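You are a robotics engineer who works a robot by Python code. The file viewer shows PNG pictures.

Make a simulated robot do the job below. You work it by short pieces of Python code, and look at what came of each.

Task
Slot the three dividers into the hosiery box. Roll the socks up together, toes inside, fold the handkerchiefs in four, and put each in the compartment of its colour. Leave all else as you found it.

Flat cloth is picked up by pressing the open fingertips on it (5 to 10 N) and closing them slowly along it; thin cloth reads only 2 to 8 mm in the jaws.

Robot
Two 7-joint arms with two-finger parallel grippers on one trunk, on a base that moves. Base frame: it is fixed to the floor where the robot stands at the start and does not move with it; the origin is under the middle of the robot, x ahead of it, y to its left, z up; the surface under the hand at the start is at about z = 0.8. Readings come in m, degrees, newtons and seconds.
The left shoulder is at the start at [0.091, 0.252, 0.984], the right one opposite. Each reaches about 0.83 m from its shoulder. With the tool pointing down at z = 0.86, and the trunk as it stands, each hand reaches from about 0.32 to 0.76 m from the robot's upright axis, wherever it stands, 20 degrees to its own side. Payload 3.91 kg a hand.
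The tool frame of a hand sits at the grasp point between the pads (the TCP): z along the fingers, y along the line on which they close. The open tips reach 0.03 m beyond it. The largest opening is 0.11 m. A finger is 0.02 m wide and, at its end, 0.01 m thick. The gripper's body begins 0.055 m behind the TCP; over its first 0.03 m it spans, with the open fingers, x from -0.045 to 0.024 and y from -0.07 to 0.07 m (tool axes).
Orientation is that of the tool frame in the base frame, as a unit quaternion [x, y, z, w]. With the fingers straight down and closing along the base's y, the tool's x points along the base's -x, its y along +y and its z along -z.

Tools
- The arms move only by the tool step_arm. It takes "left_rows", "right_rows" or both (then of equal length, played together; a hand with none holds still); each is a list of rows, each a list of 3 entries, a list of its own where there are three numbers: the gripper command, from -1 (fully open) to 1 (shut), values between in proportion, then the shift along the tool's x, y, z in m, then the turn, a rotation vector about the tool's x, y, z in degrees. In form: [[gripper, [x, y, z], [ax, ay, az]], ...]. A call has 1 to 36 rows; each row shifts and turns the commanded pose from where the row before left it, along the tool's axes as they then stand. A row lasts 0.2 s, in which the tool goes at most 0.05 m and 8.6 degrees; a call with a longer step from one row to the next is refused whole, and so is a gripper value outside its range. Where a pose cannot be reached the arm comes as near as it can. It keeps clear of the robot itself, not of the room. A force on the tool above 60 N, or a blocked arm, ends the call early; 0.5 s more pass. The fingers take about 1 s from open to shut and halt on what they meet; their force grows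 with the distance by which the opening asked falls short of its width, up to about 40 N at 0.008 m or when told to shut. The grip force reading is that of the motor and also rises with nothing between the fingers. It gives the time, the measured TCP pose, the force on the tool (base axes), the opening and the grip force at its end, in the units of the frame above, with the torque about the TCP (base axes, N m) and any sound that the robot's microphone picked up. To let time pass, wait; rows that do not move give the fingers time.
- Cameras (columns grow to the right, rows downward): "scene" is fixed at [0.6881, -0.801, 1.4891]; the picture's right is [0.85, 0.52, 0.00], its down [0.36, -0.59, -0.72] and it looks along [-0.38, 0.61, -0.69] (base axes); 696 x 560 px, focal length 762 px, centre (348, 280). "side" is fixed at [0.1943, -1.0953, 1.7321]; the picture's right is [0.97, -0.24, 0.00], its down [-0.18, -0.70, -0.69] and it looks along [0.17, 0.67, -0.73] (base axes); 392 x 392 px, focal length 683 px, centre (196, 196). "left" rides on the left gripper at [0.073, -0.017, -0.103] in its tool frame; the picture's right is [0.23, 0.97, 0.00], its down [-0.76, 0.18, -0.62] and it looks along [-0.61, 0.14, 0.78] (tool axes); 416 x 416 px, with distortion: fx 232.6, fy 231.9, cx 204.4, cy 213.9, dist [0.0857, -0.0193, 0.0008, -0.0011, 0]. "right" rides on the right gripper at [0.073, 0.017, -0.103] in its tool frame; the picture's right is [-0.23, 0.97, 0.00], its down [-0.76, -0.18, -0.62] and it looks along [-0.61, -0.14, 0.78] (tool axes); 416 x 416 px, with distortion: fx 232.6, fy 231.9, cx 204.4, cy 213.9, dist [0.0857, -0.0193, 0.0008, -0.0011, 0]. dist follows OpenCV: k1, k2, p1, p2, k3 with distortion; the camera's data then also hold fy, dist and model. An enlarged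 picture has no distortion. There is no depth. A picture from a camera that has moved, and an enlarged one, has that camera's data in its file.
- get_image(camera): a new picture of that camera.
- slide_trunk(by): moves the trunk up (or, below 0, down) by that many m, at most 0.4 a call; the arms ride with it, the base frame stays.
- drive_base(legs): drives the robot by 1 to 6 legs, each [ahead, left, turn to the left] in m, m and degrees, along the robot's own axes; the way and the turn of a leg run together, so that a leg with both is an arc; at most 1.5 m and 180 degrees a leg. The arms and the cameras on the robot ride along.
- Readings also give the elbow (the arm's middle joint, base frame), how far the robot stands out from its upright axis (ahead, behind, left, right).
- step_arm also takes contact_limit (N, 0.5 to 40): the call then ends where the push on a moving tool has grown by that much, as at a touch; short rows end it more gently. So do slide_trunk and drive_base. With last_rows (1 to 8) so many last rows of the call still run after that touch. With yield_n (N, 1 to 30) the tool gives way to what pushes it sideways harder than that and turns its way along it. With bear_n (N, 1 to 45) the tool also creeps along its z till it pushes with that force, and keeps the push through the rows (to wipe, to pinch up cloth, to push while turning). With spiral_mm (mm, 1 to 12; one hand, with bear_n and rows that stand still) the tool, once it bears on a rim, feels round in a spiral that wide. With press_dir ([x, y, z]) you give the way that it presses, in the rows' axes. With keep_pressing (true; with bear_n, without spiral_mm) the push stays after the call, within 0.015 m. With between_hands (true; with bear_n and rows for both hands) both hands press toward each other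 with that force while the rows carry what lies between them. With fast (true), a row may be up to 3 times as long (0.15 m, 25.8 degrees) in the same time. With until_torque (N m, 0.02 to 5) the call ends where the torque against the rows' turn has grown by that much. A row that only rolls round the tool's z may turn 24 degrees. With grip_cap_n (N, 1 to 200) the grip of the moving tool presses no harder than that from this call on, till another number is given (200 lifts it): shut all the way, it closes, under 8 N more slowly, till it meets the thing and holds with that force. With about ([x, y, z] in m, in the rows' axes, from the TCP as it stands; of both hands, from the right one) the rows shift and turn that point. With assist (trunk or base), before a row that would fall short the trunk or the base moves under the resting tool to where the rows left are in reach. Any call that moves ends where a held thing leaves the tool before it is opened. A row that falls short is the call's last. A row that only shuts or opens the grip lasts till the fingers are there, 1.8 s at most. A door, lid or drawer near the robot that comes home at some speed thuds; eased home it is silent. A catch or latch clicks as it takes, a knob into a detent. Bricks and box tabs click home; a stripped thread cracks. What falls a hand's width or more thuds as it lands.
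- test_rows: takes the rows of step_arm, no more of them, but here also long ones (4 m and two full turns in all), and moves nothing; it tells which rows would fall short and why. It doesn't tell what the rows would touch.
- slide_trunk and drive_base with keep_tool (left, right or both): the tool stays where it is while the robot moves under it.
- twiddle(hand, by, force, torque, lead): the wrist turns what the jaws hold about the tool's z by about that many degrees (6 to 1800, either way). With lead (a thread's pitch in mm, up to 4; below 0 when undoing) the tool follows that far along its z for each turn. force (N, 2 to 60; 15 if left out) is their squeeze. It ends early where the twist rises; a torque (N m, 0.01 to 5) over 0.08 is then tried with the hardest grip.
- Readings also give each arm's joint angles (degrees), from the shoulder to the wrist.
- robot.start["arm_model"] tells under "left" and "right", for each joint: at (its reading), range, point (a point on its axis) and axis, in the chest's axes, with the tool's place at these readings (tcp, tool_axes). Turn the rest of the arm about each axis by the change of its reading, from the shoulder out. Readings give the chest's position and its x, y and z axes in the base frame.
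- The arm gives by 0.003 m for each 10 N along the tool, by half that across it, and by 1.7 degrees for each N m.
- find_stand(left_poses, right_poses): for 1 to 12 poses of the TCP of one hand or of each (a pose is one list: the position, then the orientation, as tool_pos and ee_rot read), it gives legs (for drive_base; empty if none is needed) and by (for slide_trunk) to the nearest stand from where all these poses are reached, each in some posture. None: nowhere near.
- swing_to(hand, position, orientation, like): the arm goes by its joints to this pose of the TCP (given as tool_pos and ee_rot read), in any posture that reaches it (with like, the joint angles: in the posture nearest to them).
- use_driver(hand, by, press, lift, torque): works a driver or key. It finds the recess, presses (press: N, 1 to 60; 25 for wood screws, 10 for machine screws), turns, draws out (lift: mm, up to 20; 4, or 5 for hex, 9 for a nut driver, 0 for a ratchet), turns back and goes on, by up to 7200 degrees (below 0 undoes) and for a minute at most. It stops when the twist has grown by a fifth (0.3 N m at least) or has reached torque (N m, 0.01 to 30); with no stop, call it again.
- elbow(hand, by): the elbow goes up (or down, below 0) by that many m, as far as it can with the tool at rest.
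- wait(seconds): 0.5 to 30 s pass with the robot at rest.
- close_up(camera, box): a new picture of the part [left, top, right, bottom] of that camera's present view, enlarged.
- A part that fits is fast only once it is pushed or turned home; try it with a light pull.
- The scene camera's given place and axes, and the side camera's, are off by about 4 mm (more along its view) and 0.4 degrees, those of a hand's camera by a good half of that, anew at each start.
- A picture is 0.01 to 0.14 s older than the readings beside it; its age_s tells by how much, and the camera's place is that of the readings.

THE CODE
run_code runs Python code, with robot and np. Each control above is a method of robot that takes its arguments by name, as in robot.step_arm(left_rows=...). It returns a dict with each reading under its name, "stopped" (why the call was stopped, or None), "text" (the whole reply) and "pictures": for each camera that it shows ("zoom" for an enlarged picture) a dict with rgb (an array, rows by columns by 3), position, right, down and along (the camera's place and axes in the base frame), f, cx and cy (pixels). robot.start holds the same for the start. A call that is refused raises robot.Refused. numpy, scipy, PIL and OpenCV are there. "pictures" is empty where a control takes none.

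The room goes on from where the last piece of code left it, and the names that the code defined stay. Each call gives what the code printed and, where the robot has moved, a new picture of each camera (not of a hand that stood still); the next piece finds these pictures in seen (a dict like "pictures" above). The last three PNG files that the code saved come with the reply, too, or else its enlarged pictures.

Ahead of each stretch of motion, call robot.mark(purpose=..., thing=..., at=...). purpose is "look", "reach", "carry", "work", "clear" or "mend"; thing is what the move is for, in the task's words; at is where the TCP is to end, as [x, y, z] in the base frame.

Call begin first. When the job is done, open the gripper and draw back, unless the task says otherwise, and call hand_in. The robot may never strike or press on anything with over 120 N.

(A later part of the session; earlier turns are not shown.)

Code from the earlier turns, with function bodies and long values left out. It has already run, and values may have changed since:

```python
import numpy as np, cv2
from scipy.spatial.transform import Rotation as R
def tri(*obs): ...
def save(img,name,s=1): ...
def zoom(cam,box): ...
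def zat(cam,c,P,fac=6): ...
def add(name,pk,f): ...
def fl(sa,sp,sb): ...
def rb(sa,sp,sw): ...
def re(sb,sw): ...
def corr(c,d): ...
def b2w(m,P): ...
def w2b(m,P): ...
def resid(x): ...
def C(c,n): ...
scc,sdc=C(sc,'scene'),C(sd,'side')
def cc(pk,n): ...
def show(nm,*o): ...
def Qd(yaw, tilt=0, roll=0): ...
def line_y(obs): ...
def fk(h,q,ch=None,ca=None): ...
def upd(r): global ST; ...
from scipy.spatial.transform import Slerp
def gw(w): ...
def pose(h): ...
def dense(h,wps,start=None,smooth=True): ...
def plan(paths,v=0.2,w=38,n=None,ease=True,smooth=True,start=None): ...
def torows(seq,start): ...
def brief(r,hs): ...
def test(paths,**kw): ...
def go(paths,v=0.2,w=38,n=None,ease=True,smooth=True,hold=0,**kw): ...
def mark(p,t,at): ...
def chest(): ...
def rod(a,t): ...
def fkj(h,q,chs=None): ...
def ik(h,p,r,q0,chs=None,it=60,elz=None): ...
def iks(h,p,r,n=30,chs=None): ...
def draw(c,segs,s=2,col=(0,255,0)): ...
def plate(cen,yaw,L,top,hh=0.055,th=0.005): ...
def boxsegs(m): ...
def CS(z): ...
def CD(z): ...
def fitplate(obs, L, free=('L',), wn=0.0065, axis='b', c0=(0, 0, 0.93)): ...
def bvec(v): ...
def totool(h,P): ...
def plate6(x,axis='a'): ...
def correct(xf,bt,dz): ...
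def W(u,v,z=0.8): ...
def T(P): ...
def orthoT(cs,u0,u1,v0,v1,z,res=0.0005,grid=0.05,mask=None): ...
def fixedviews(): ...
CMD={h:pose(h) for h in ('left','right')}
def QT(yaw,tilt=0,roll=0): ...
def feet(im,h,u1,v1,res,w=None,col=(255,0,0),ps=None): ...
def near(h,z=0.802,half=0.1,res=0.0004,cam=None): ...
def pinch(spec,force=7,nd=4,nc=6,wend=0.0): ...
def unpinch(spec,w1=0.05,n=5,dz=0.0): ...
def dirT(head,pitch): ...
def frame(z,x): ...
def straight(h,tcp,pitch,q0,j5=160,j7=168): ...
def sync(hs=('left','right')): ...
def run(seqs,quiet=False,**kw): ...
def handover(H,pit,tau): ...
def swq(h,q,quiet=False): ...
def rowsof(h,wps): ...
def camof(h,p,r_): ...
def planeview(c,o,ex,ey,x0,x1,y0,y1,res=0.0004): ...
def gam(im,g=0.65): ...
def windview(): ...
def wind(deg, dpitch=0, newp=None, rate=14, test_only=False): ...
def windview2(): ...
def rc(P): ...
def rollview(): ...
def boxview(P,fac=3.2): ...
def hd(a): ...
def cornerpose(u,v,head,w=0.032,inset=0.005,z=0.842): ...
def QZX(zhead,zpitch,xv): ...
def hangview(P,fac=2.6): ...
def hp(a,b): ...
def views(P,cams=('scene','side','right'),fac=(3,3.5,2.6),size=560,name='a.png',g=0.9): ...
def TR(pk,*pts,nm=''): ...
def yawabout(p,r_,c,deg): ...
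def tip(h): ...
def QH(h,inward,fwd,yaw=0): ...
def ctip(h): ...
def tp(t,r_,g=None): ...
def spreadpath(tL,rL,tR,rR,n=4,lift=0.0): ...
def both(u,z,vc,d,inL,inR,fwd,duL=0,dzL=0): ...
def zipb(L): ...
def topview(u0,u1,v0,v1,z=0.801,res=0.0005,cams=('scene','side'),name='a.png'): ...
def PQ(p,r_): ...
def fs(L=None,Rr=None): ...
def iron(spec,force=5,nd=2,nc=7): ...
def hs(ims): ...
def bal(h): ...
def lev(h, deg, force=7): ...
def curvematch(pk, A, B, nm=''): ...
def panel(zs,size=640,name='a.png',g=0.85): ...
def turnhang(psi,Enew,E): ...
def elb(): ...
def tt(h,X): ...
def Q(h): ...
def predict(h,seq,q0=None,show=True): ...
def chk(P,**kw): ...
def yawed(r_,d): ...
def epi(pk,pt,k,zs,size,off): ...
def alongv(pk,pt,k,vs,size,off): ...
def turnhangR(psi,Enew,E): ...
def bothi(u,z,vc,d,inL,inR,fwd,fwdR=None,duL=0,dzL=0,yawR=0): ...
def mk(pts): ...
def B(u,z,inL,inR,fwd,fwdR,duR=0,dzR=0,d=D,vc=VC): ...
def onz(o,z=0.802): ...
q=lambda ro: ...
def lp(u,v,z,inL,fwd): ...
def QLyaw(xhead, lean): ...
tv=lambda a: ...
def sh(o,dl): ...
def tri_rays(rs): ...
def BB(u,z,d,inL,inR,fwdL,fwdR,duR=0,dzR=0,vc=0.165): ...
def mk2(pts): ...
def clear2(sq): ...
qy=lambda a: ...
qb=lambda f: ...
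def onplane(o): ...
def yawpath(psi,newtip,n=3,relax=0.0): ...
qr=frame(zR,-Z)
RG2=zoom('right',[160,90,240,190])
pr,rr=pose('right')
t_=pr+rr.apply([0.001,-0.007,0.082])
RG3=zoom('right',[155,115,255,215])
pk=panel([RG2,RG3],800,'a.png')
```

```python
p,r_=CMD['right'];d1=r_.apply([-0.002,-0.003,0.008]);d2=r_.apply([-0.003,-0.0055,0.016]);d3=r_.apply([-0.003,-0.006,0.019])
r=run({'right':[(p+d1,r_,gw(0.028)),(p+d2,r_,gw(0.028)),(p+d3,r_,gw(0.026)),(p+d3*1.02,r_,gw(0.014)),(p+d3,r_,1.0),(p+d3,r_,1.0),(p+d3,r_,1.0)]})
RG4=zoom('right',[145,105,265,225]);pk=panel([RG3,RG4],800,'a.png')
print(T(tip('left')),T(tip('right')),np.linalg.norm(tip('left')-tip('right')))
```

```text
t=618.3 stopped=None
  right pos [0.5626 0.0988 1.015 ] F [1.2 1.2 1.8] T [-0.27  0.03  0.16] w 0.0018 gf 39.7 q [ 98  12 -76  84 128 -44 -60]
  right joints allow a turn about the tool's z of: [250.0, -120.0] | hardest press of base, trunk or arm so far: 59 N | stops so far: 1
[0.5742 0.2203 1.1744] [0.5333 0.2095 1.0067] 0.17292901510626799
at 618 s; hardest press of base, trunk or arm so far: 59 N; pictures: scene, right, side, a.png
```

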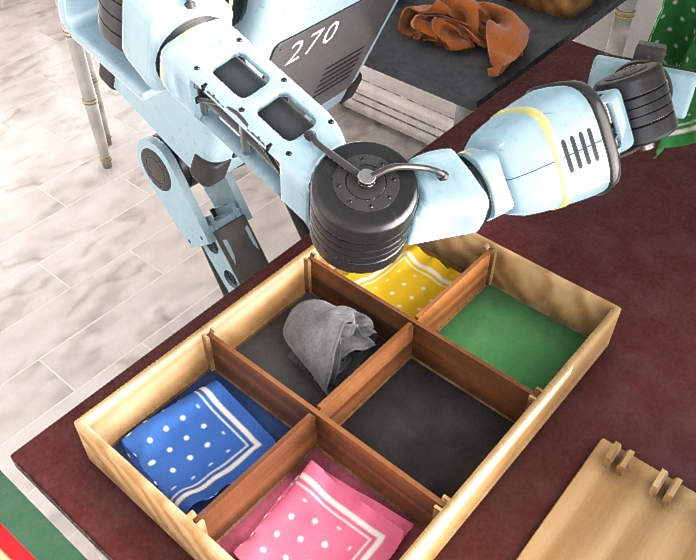

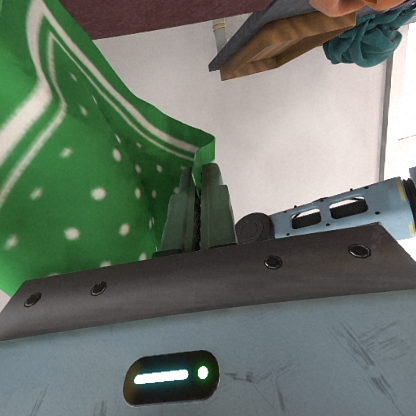

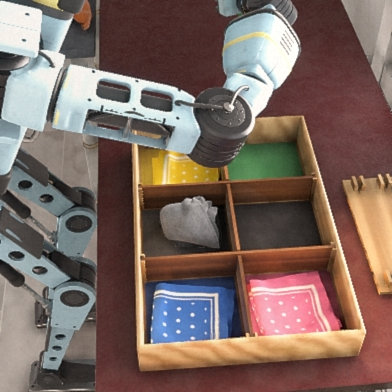

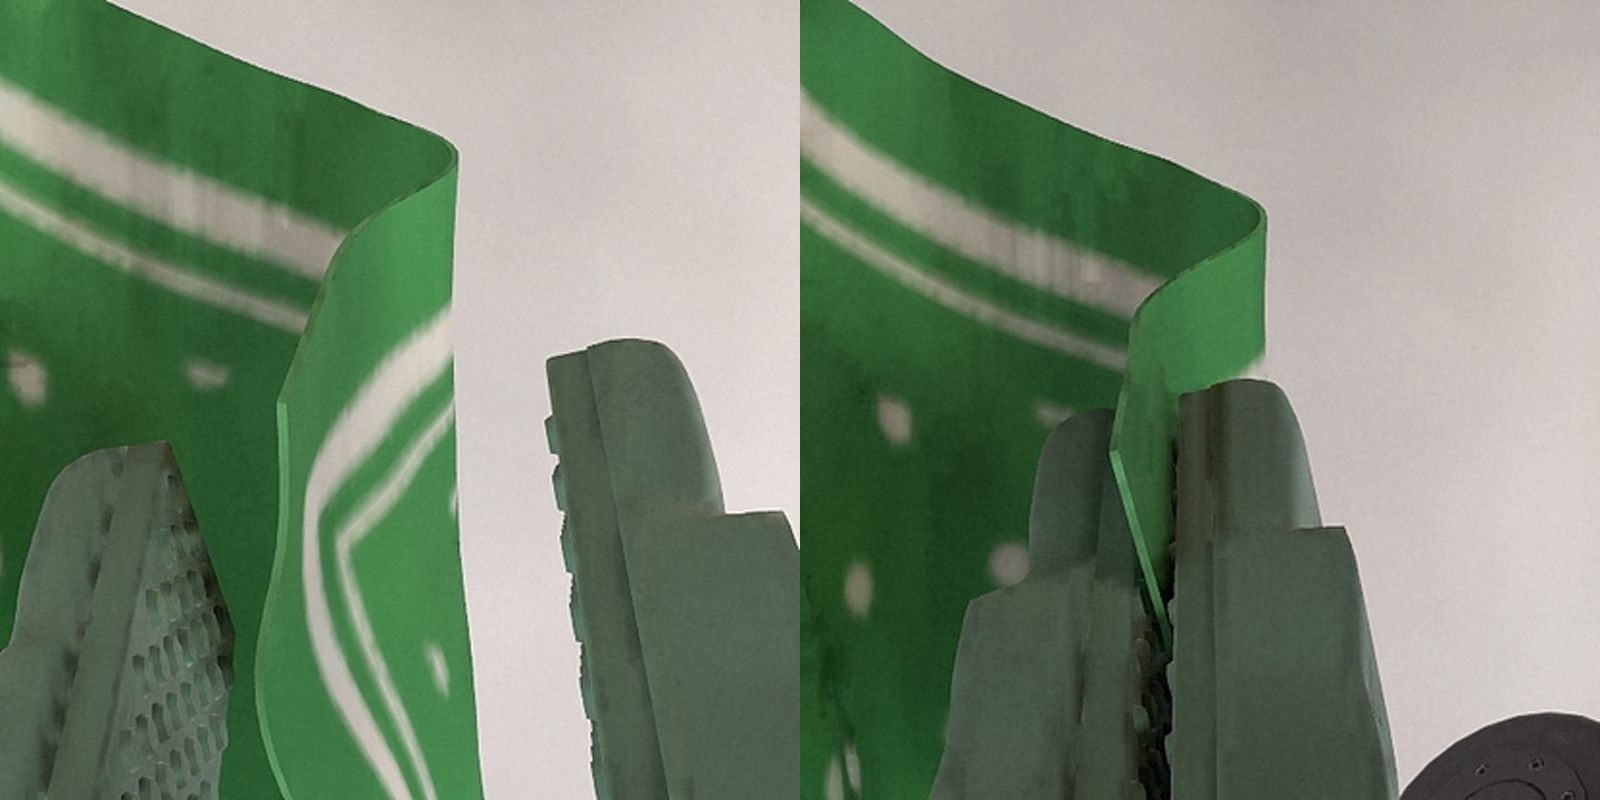

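```python
qL3=QH('left',34,4);qR3=QH('right',10,4)
sL=Slerp([0,1],R.concatenate([CMD['left'][1],qL3]));sR=Slerp([0,1],R.concatenate([CMD['right'][1],qR3]))
PL=[tp(W(0.577,0.232,1.15),sL(0.36),1),tp(W(0.582,0.24,1.11),sL(0.72),1),tp(W(0.588,0.24,1.07),qL3,1)]
PR=[tp(W(0.55,0.165,1.012),sR(0.28),1),tp(W(0.572,0.105,1.04),sR(0.64),1),tp(W(0.588,0.068,1.08),qR3,1)]
P={'left':PL,'right':PR}
ok=chk(P,v=0.1,w=34);sq=plan(P,v=0.1,w=34)
print(clear2(sq).min(),[round(float(np.linalg.norm(a[0]+a[1].apply([0,0,.03])-b[0]-b[1].apply([0,0,.03]))),3) for a,b in zip(sq['left'],sq['right'])])
if ok:
    mark('work','green handkerchief',PL[-1][0])
    r=go(P,v=0.1,w=34);elb()
    P={'left':[tp(W(0.595,0.249,1.066),qL3,1)],'right':[tp(W(0.595,0.052,1.079),qR3,1)]}
    r=go(P,v=0.025,w=20,contact_limit=1.5);print(np.linalg.norm(tip('left')-tip('right')),T(tip('left')),T(tip('right')))
    pk=views(W(0.59,0.16,0.97),cams=('scene','side'),fac=(2.2,2.2),size=800)
```

```text
left min elbow z 1.176 end elbow [0.335 0.542 1.176] end q [126.  59. -84. 100. 120. -78. -49.] max err 0.0002 min|j6| 78
right min elbow z 1.042 end elbow [ 0.443 -0.25   1.286] end q [ 143.    8. -100.   80.  117.  -79.  -20.] max err 0.0002 min|j6| 43
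every row is in reach
0.102 [0.173, 0.171, 0.168, 0.164, 0.16, 0.157, 0.154, 0.152, 0.151, 0.151, 0.152, 0.153, 0.155, 0.159, 0.164, 0.169, 0.172]
t=622.3 stopped=None
  left pos [0.616  0.1667 1.0943] F [1.  0.3 0.5] T [ 0.01  0.1  -0.1 ] w 0.0016 gf 39.3 q [126  59 -83 100 120 -78 -48]
  right pos [ 0.5871 -0.0243  1.11  ] F [ 0.1  0.6 -0.3] T [-0.08  0.03  0.02] w 0.0018 gf 40.0 q [ 144    8 -100   80  118  -78  -21]
  left joints allow a turn about the tool's z of: [130.0, -230.0] | right joints allow a turn about the tool's z of: [210.0, -150.0] | hardest press of base, trunk or arm so far: 59 N | stops so far: 1
elbows [0.336 0.541 1.175] [ 0.441 -0.249  1.288]
t=624.5 stopped=stopped in row 6 (right hand): the force on the tool changed by as much as was asked; the commanded pose now lies on the row's line, as far along as the tool got
  left pos [0.6241 0.1736 1.0907] F [ 0.7 -0.7  0.6] T [-0.05  0.08 -0.09] w 0.0016 gf 40.2 q [125  59 -83  99 120 -79 -50]
  right pos [ 0.5929 -0.042   1.1079] F [ 0.4  1.6 -0.6] T [-0.08  0.05  0.04] w 0.0018 gf 39.6 q [ 143   10 -100   81  117  -79  -22]
  left joints allow a turn about the tool's z of: [120.0, -230.0] | right joints allow a turn about the tool's z of: [220.0, -150.0] | hardest press of base, trunk or arm so far: 59 N | stops so far: 1 | stopped in row 6 (right hand): the force on the tool changed by as much as was asked; the commanded pose now lies on the row's line, as far along as the tool got
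0.19639784144853584 [0.5926 0.2484 1.0657] [0.5943 0.0524 1.0784]
at 625 s; hardest press of base, trunk or arm so far: 59 N; pictures: scene, right, left, side, a.png
```

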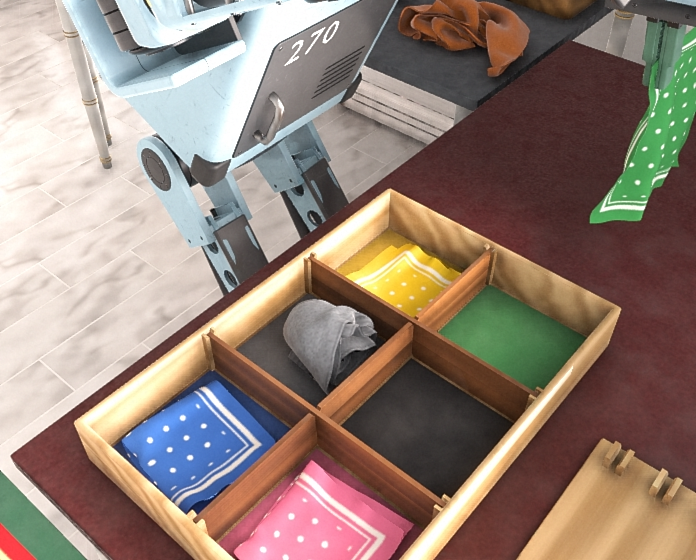

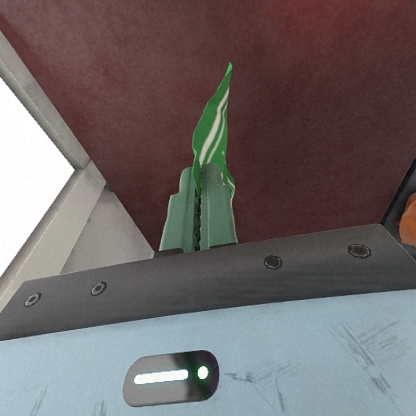

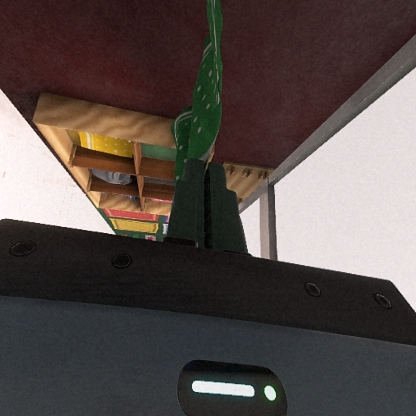

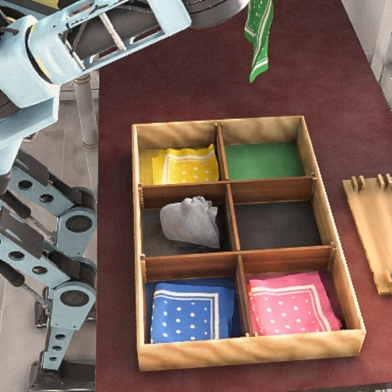

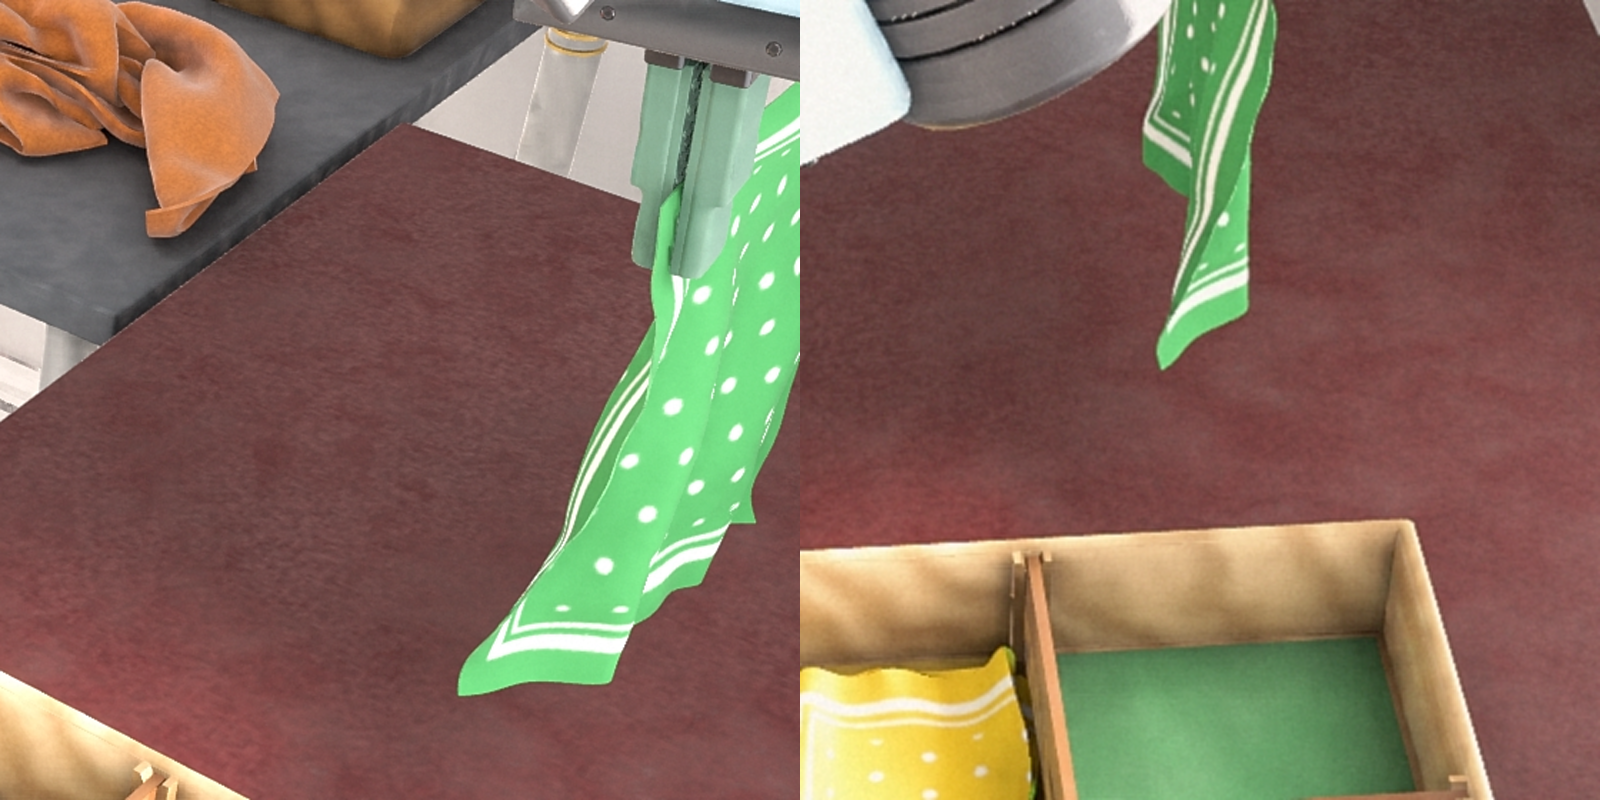

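```python
zs=[CS(zoom('scene',[566,90,696,240])),CD(zoom('side',[222,0,312,90])),zoom('right',[160,45,280,200])]
pk=panel(zs,600,'a.png')
```

```text
at 626 s; hardest press of base, trunk or arm so far: 59 N; pictures: a.png
```

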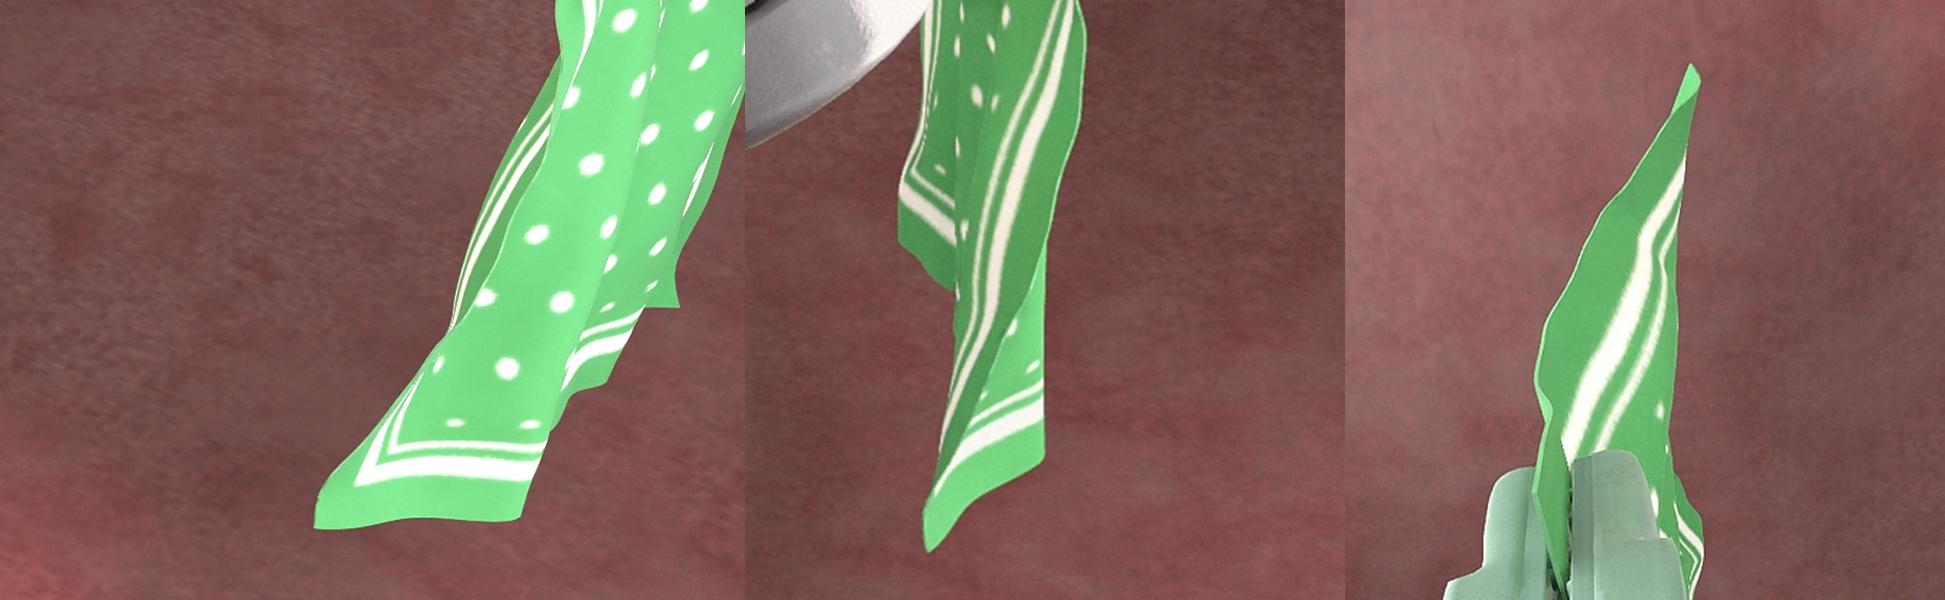

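```python
TR(pk,(314,528),(929,552),nm='BR');TR(pk,(521,516),(1045,458),nm='fold');TR(pk,(355,487),(930,500),nm='stripe')
for z in (0.85,0.86,0.87): print(z,'BL',onz(pk(680,307),z),'wave',onz(pk(606,382),z),'side hem',onz(pk(898,240),z))
D=0.193
def BG(u,z,fwdL,fwdR,duR=0,dzR=0,vc=0.151,d=None,inL=34):
    d=d or D
    return tp(W(u,vc+d/2,z),QH('left',inL,fwdL),1),tp(W(u+duR,vc-d/2,z+dzR),QH('right',10,fwdR),1)
lay=[BG(0.618,1.04,4,2,0,0.01),BG(0.617,1.012,3,0,0,0.01),BG(0.593,0.982,0,-3,-0.002,0.01),BG(0.548,0.938,-5,-7,-0.005,0.007),BG(0.492,0.892,-10,-11,-0.008,0.003),BG(0.44,0.865,-14,-14,-0.01,0.002)]
back=[BG(0.478,0.87,-16,-16,-0.004,0.008),BG(0.515,0.865,-19,-19,0.004,0.008),BG(0.55,0.845,-23,-23,0.01,0.006),BG(0.582,0.816,-25,-25,0.013,-0.002)]
P=mk2(lay+back);print(chk(P,v=0.1,w=28))
```

```text
BR [0.5665 0.052  0.8794] [0.0001, 0.0001]
fold [0.6112 0.1047 0.8739] [0.0007, 0.0007]
stripe [0.5692 0.0708 0.8851] [0.0002, 0.0002]
0.85 BL [0.5963 0.2807 0.85  ] wave [0.5946 0.2227 0.85  ] side hem [0.5884 0.2626 0.85  ]
0.86 BL [0.5996 0.2655 0.86  ] wave [0.5979 0.2084 0.86  ] side hem [0.5858 0.2477 0.86  ]
0.87 BL [0.6029 0.2502 0.87  ] wave [0.6012 0.194  0.87  ] side hem [0.5832 0.2329 0.87  ]
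left min elbow z 1.073 end elbow [0.388 0.487 1.073] end q [102.  45. -94.  73. 126. -79. -64.] max err 0.0001 min|j6| 63
right min elbow z 1.095 end elbow [ 0.471 -0.188  1.095] end q [ 110.   -3. -108.   47.  123.  -83.  -44.] max err 0.0001 min|j6| 58
every row is in reach
True
at 626 s; hardest press of base, trunk or arm so far: 59 N; pictures: scene, side
```

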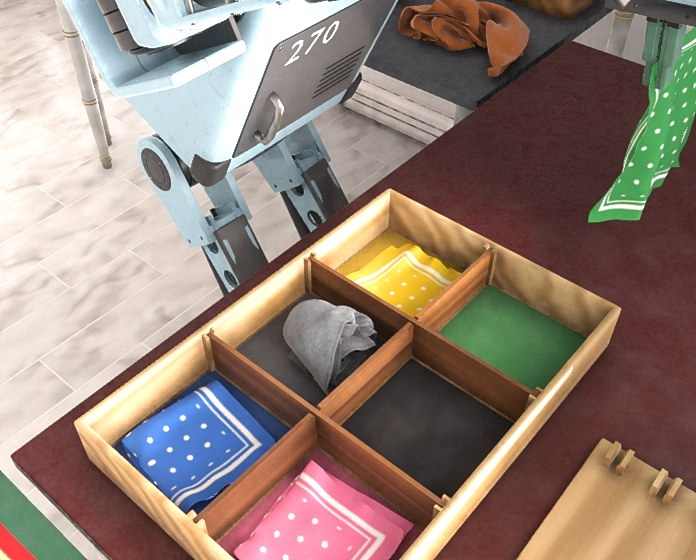

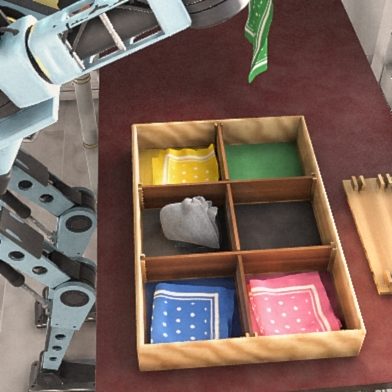

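```python
lay=[BG(0.64,1.045,6,4,0,0.003),BG(0.66,1.018,6,4,0,-0.004),BG(0.625,0.994,3,0,0,-0.004),BG(0.585,0.97,0,-3,0,-0.004),BG(0.538,0.935,-5,-7,0.001,-0.003),BG(0.488,0.893,-10,-11,0.002,-0.002),BG(0.44,0.865,-14,-14,0.003,0)]
P=mk2(lay)
if chk(P,v=0.1,w=28):
    mark('work','green handkerchief',P['left'][-1][0])
    r=go(P,v=0.1,w=28)
    pk=views(W(0.53,0.16,0.82),cams=('scene','side'),fac=(2.6,2.8),size=800)
```

```text
left min elbow z 1.111 end elbow [0.268 0.58  1.111] end q [105.  72. -95. 121. 114. -63. -48.] max err 0.0001 min|j6| 63
right min elbow z 1.183 end elbow [ 0.472 -0.272  1.183] end q [ 126.   12. -111.  105.  110.  -59.   -4.] max err 0.0001 min|j6| 59
every row is in reach
t=630.6 stopped=None
  left pos [0.4803 0.1939 0.8897] F [1.1 0.4 0.6] T [-0.01  0.07 -0.06] w 0.0016 gf 40.0 q [104  72 -94 121 114 -63 -48]
  right pos [ 0.4531 -0.0182  0.8938] F [0.2 0.4 0.3] T [-0.05 -0.02  0.03] w 0.0018 gf 39.9 q [ 126   12 -111  105  110  -59   -4]
  left joints allow a turn about the tool's z of: [120.0, -220.0] | right joints allow a turn about the tool's z of: [210.0, -170.0] | hardest press of base, trunk or arm so far: 59 N | stops so far: 1
at 631 s; hardest press of base, trunk or arm so far: 59 N; pictures: scene, right, left, side, a.png
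```

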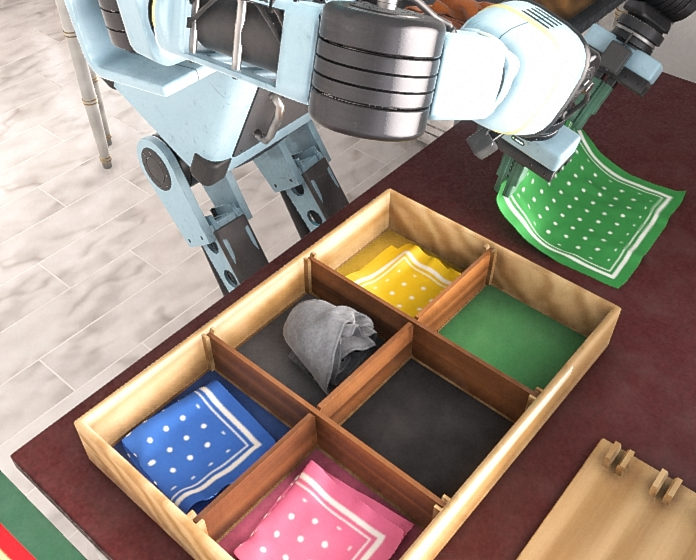

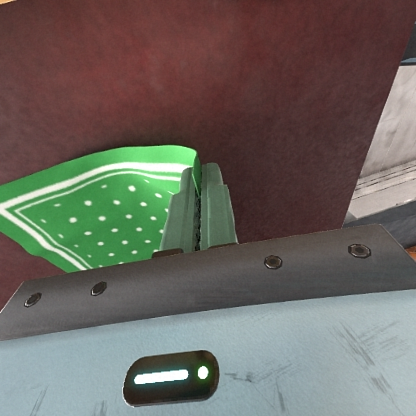

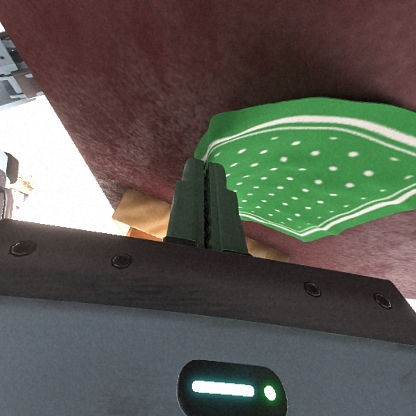

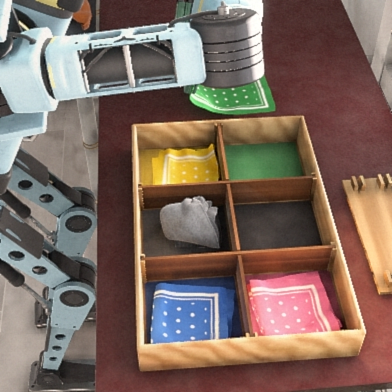

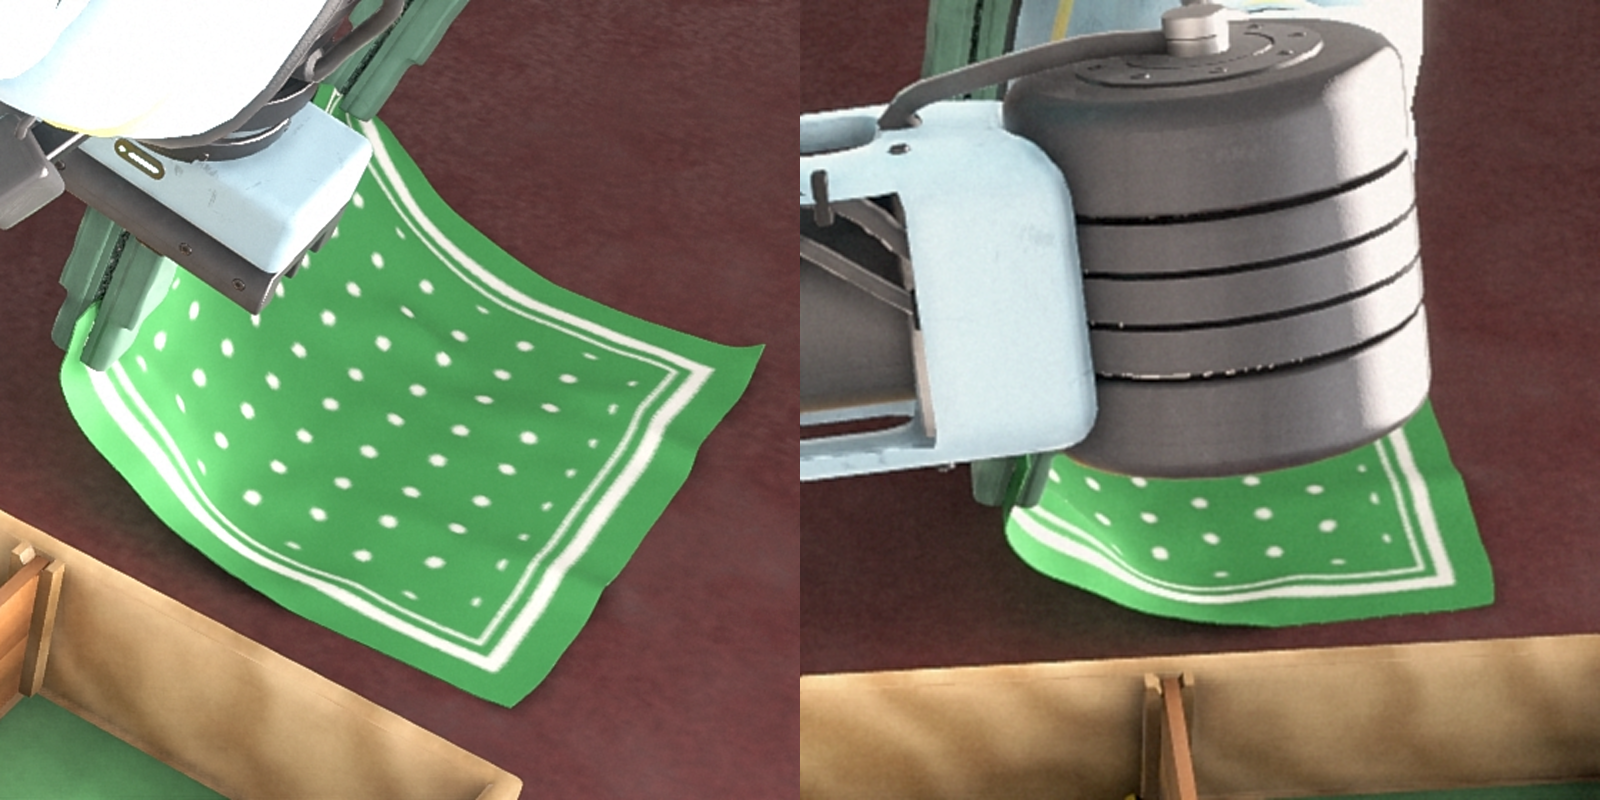

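```python
TR(pk,(511,708),(1494,602),nm='BR');print('BL',onz(pk(765,345),0.807),'stripe',onz(pk(715,370),0.801),'mid',onz(pk(660,520),0.8))
print('right edge',onz(pk(330,620),0.801),onz(pk(250,580),0.803),'left edge',onz(pk(620,312),0.801),onz(pk(520,272),0.803))
zs=[zoom('right',[150,120,250,220]),zoom('left',[160,100,260,200]),CS(zat('scene',scc,tip('left'),6))]
pk2=panel(zs,600,'b.png',0.7)
print(T(tip('left')),T(tip('right')))
```

```text
BR [0.6267 0.0543 0.8008] [0.0003, 0.0003]
BL [0.6137 0.2968 0.807 ] stripe [0.6035 0.2776 0.801 ] mid [0.6243 0.1808 0.8   ]
right edge [0.5581 0.0529 0.801 ] [0.5268 0.051  0.803 ] left edge [0.5592 0.2887 0.801 ] [0.5176 0.2848 0.803 ]
[0.4399 0.2467 0.8656] [0.4437 0.0549 0.8651]
at 631 s; hardest press of base, trunk or arm so far: 59 N; pictures: b.png
```

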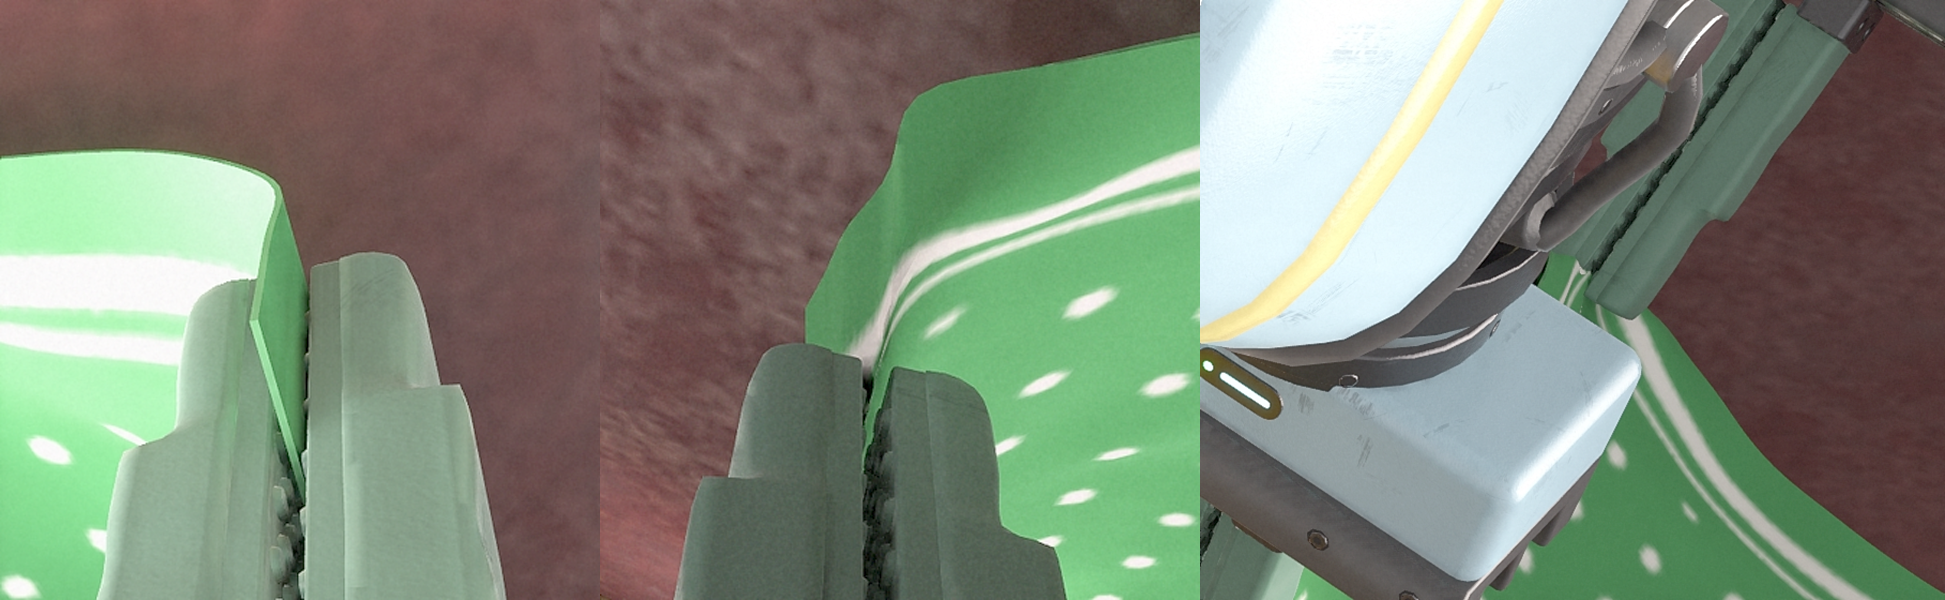

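```python
D=0.191
back=[BG(0.476,0.872,-16,-16,0.006,0.001,0.154),BG(0.514,0.868,-19,-19,0.008,0.001,0.159),BG(0.549,0.846,-23,-23,0.01,0,0.163),BG(0.572,0.826,-25,-25,0.011,0,0.165),BG(0.585,0.816,-25,-25,0.012,-0.002,0.166)]
P=mk2(back)
if chk(P,v=0.08,w=28):
    mark('work','green handkerchief',P['left'][-1][0])
    r=go(P,v=0.08,w=28)
    zs=[zoom('right',[90,20,350,280]),zoom('left',[60,20,320,280])]
    pk2=panel(zs,760,'b.png',0.75)
```

```text
left min elbow z 1.072 end elbow [0.386 0.489 1.072] end q [101.  46. -93.  71. 126. -81. -65.] max err 0.0001 min|j6| 64
right min elbow z 1.091 end elbow [ 0.466 -0.166  1.091] end q [ 109.   -7. -107.   41.  123.  -84.  -45.] max err 0.0001 min|j6| 60
every row is in reach
t=634.0 stopped=None
  left pos [0.6302 0.1849 0.8387] F [0.9 0.4 0.8] T [ 0.    0.02 -0.03] w 0.0016 gf 40.1 q [101  46 -92  72 126 -81 -65]
  right pos [ 0.6132 -0.0272  0.8418] F [-0.4  0.   0.6] T [-0.03 -0.12 -0.01] w 0.0018 gf 39.7 q [ 109   -6 -106   41  121  -85  -45]
  left joints allow a turn about the tool's z of: [110.0, -250.0] | right joints allow a turn about the tool's z of: [230.0, -130.0] | hardest press of base, trunk or arm so far: 59 N | stops so far: 1
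at 634 s; hardest press of base, trunk or arm so far: 59 N; pictures: scene, right, left, side, b.png
```

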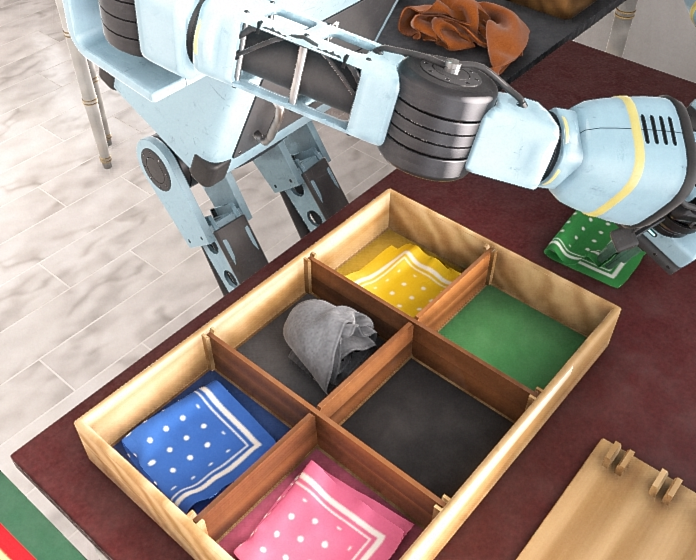

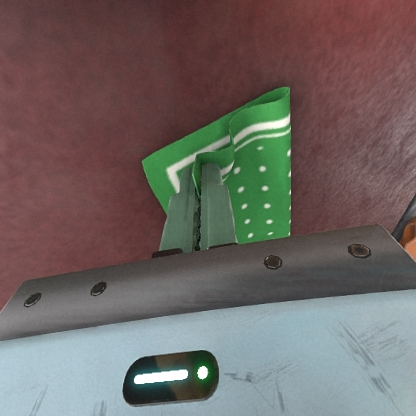

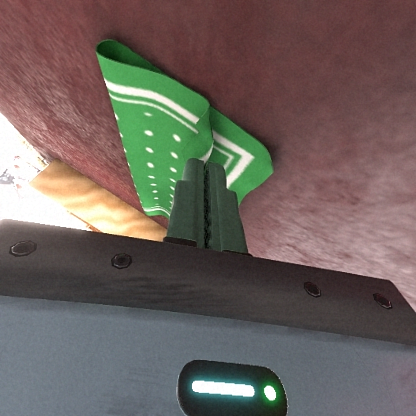

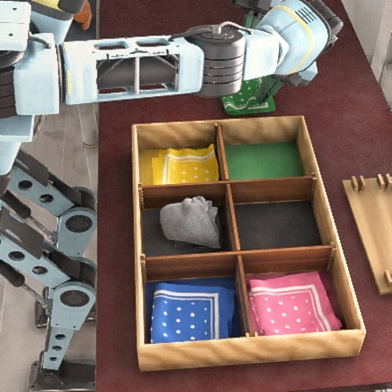

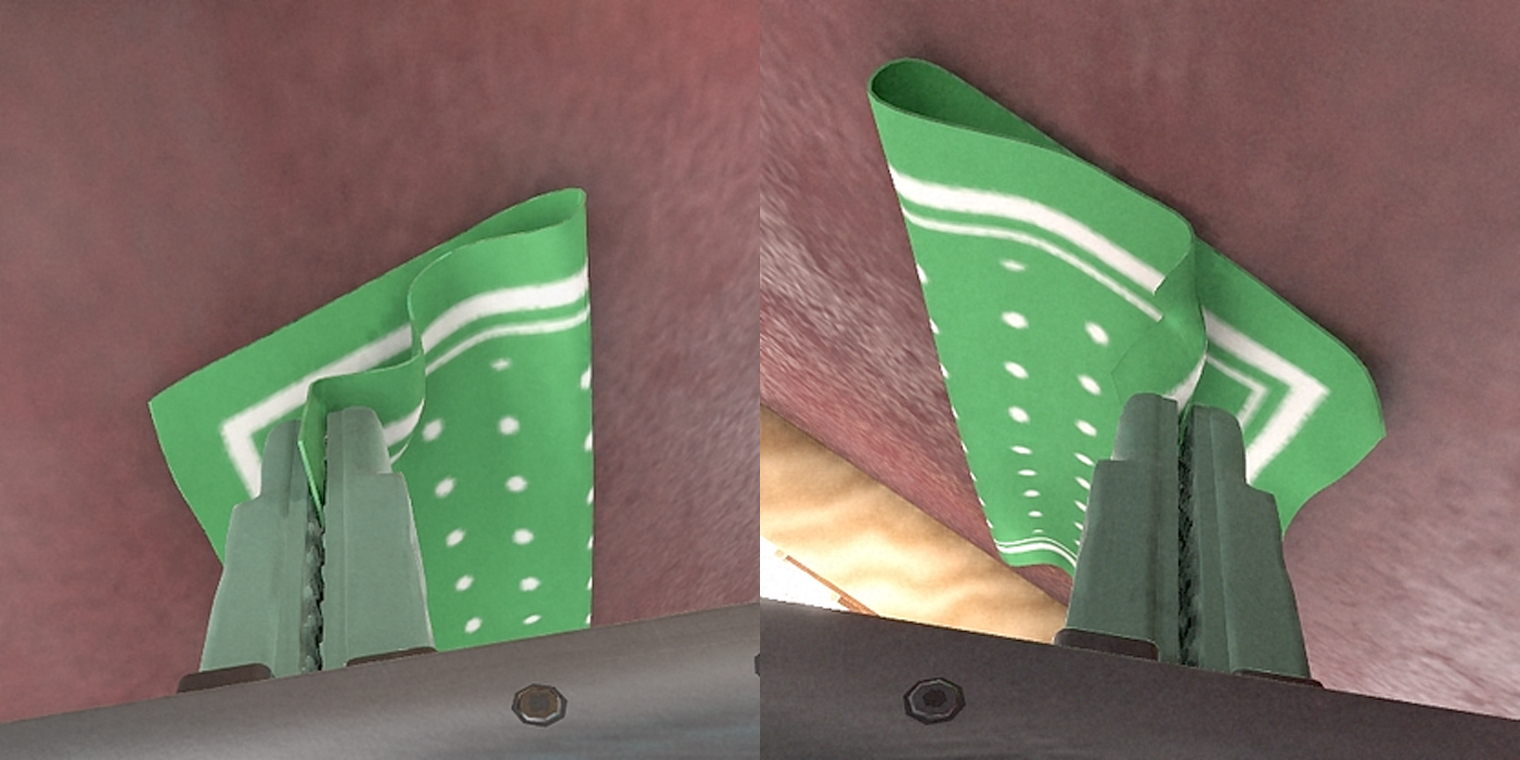

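```python
print('R crease',onz(pk2(583,192),0.805),onz(pk2(591,400),0.806),onz(pk2(592,600),0.806),'BR',onz(pk2(150,403),0.8))
print('L crease',onz(pk2(872,85),0.808),onz(pk2(925,300),0.806),onz(pk2(975,480),0.806),'BL',onz(pk2(1385,435),0.803))
pk=views(W(0.56,0.12,0.81),cams=('scene','side'),fac=(4,5),size=760)
```

```text
R crease [0.525  0.0456 0.805 ] [0.5207 0.1024 0.806 ] [0.5151 0.198  0.806 ] BR [0.6276 0.0487 0.8   ]
L crease [0.508  0.2939 0.808 ] [0.5057 0.2304 0.806 ] [0.509  0.1144 0.806 ] BL [0.6175 0.2861 0.803 ]
at 634 s; hardest press of base, trunk or arm so far: 59 N; pictures: a.png
```

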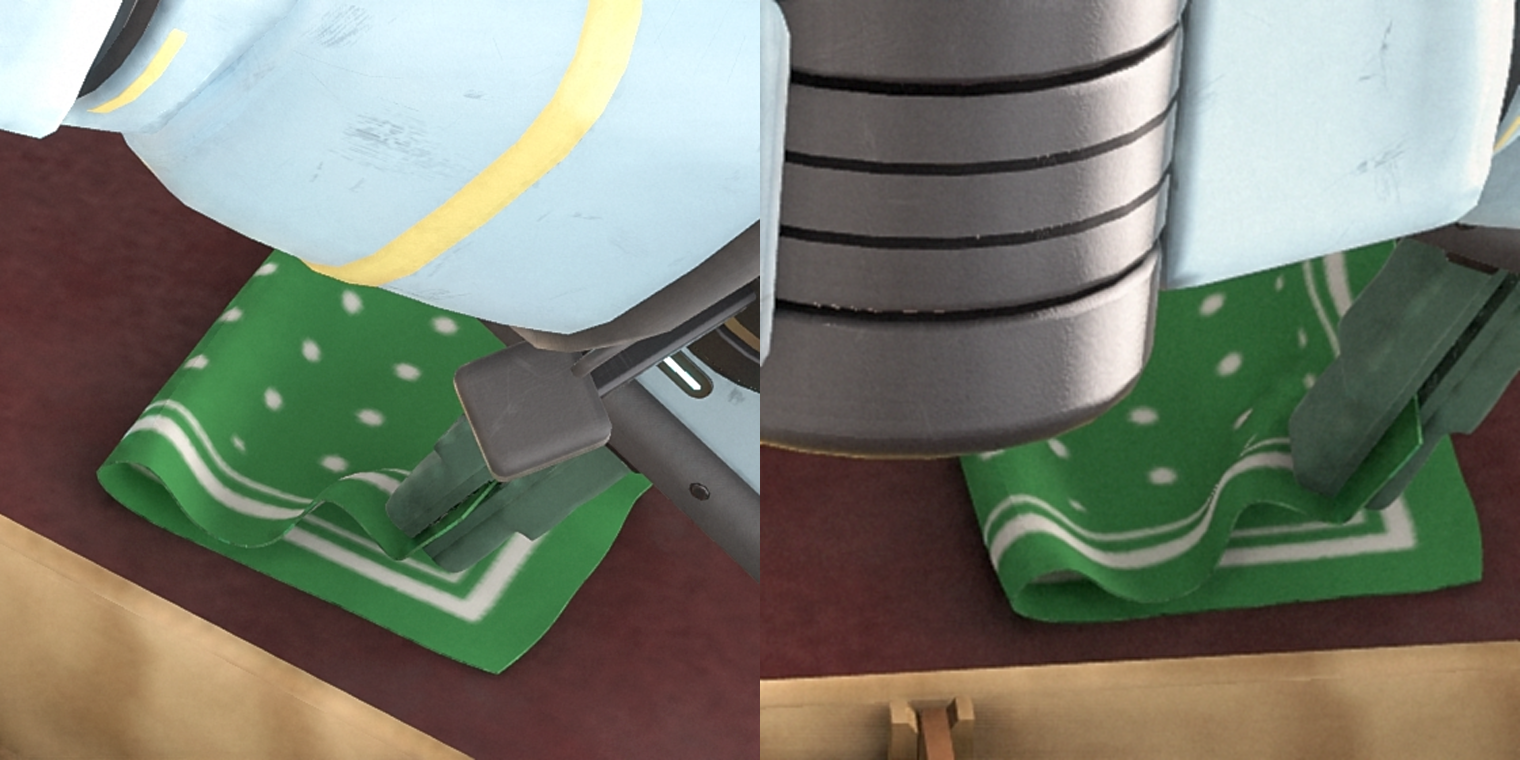

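```python
qL=CMD['left'][1];qR=CMD['right'][1]
mark('clear','green handkerchief',W(0.61,0.07,0.89))
tl,tr=T(ctip('left')),T(ctip('right'))
SL=[(0.0,0,0,gw(0.012)),(0.001,0,0.001,gw(0.02)),(0.005,0.003,0.005,gw(0.022)),(0.011,0.008,0.014,gw(0.022)),(0.016,0.014,0.028,gw(0.022)),(0.018,0.018,0.042,gw(0.022))]
SR=[(0.0,0,0,gw(0.012)),(0.0,0,0.002,gw(0.02)),(0.002,0,0.008,gw(0.022)),(0.006,0,0.019,gw(0.022)),(0.01,0,0.034,gw(0.022)),(0.011,0,0.05,gw(0.022))]
r=run({'left':[tp(W(tl[0]+a,tl[1]+b,tl[2]+c),qL,g) for a,b,c,g in SL],'right':[tp(W(tr[0]+a,tr[1]+b,tr[2]+c),qR,g) for a,b,c,g in SR]})
zs=[zoom('right',[90,20,350,280]),zoom('left',[60,10,320,270])]
pk2=panel(zs,760,'b.png',0.75)
```

```text
t=635.9 stopped=None
  left pos [0.651  0.2005 0.8808] F [0.9 0.4 0.3] T [-0.01  0.08 -0.03] w 0.0226 gf 0.0 q [106  46 -93  68 128 -87 -66]
  right pos [ 0.6236 -0.0283  0.8915] F [0.  0.1 0.8] T [-0.03 -0.03  0.  ] w 0.0228 gf 0.0 q [ 114   -6 -105   40  125  -89  -44]
  left joints allow a turn about the tool's z of: [110.0, -250.0] | right joints allow a turn about the tool's z of: [220.0, -130.0] | hardest press of base, trunk or arm so far: 59 N | stops so far: 1
at 636 s; hardest press of base, trunk or arm so far: 59 N; pictures: scene, right, left, side, b.png
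```

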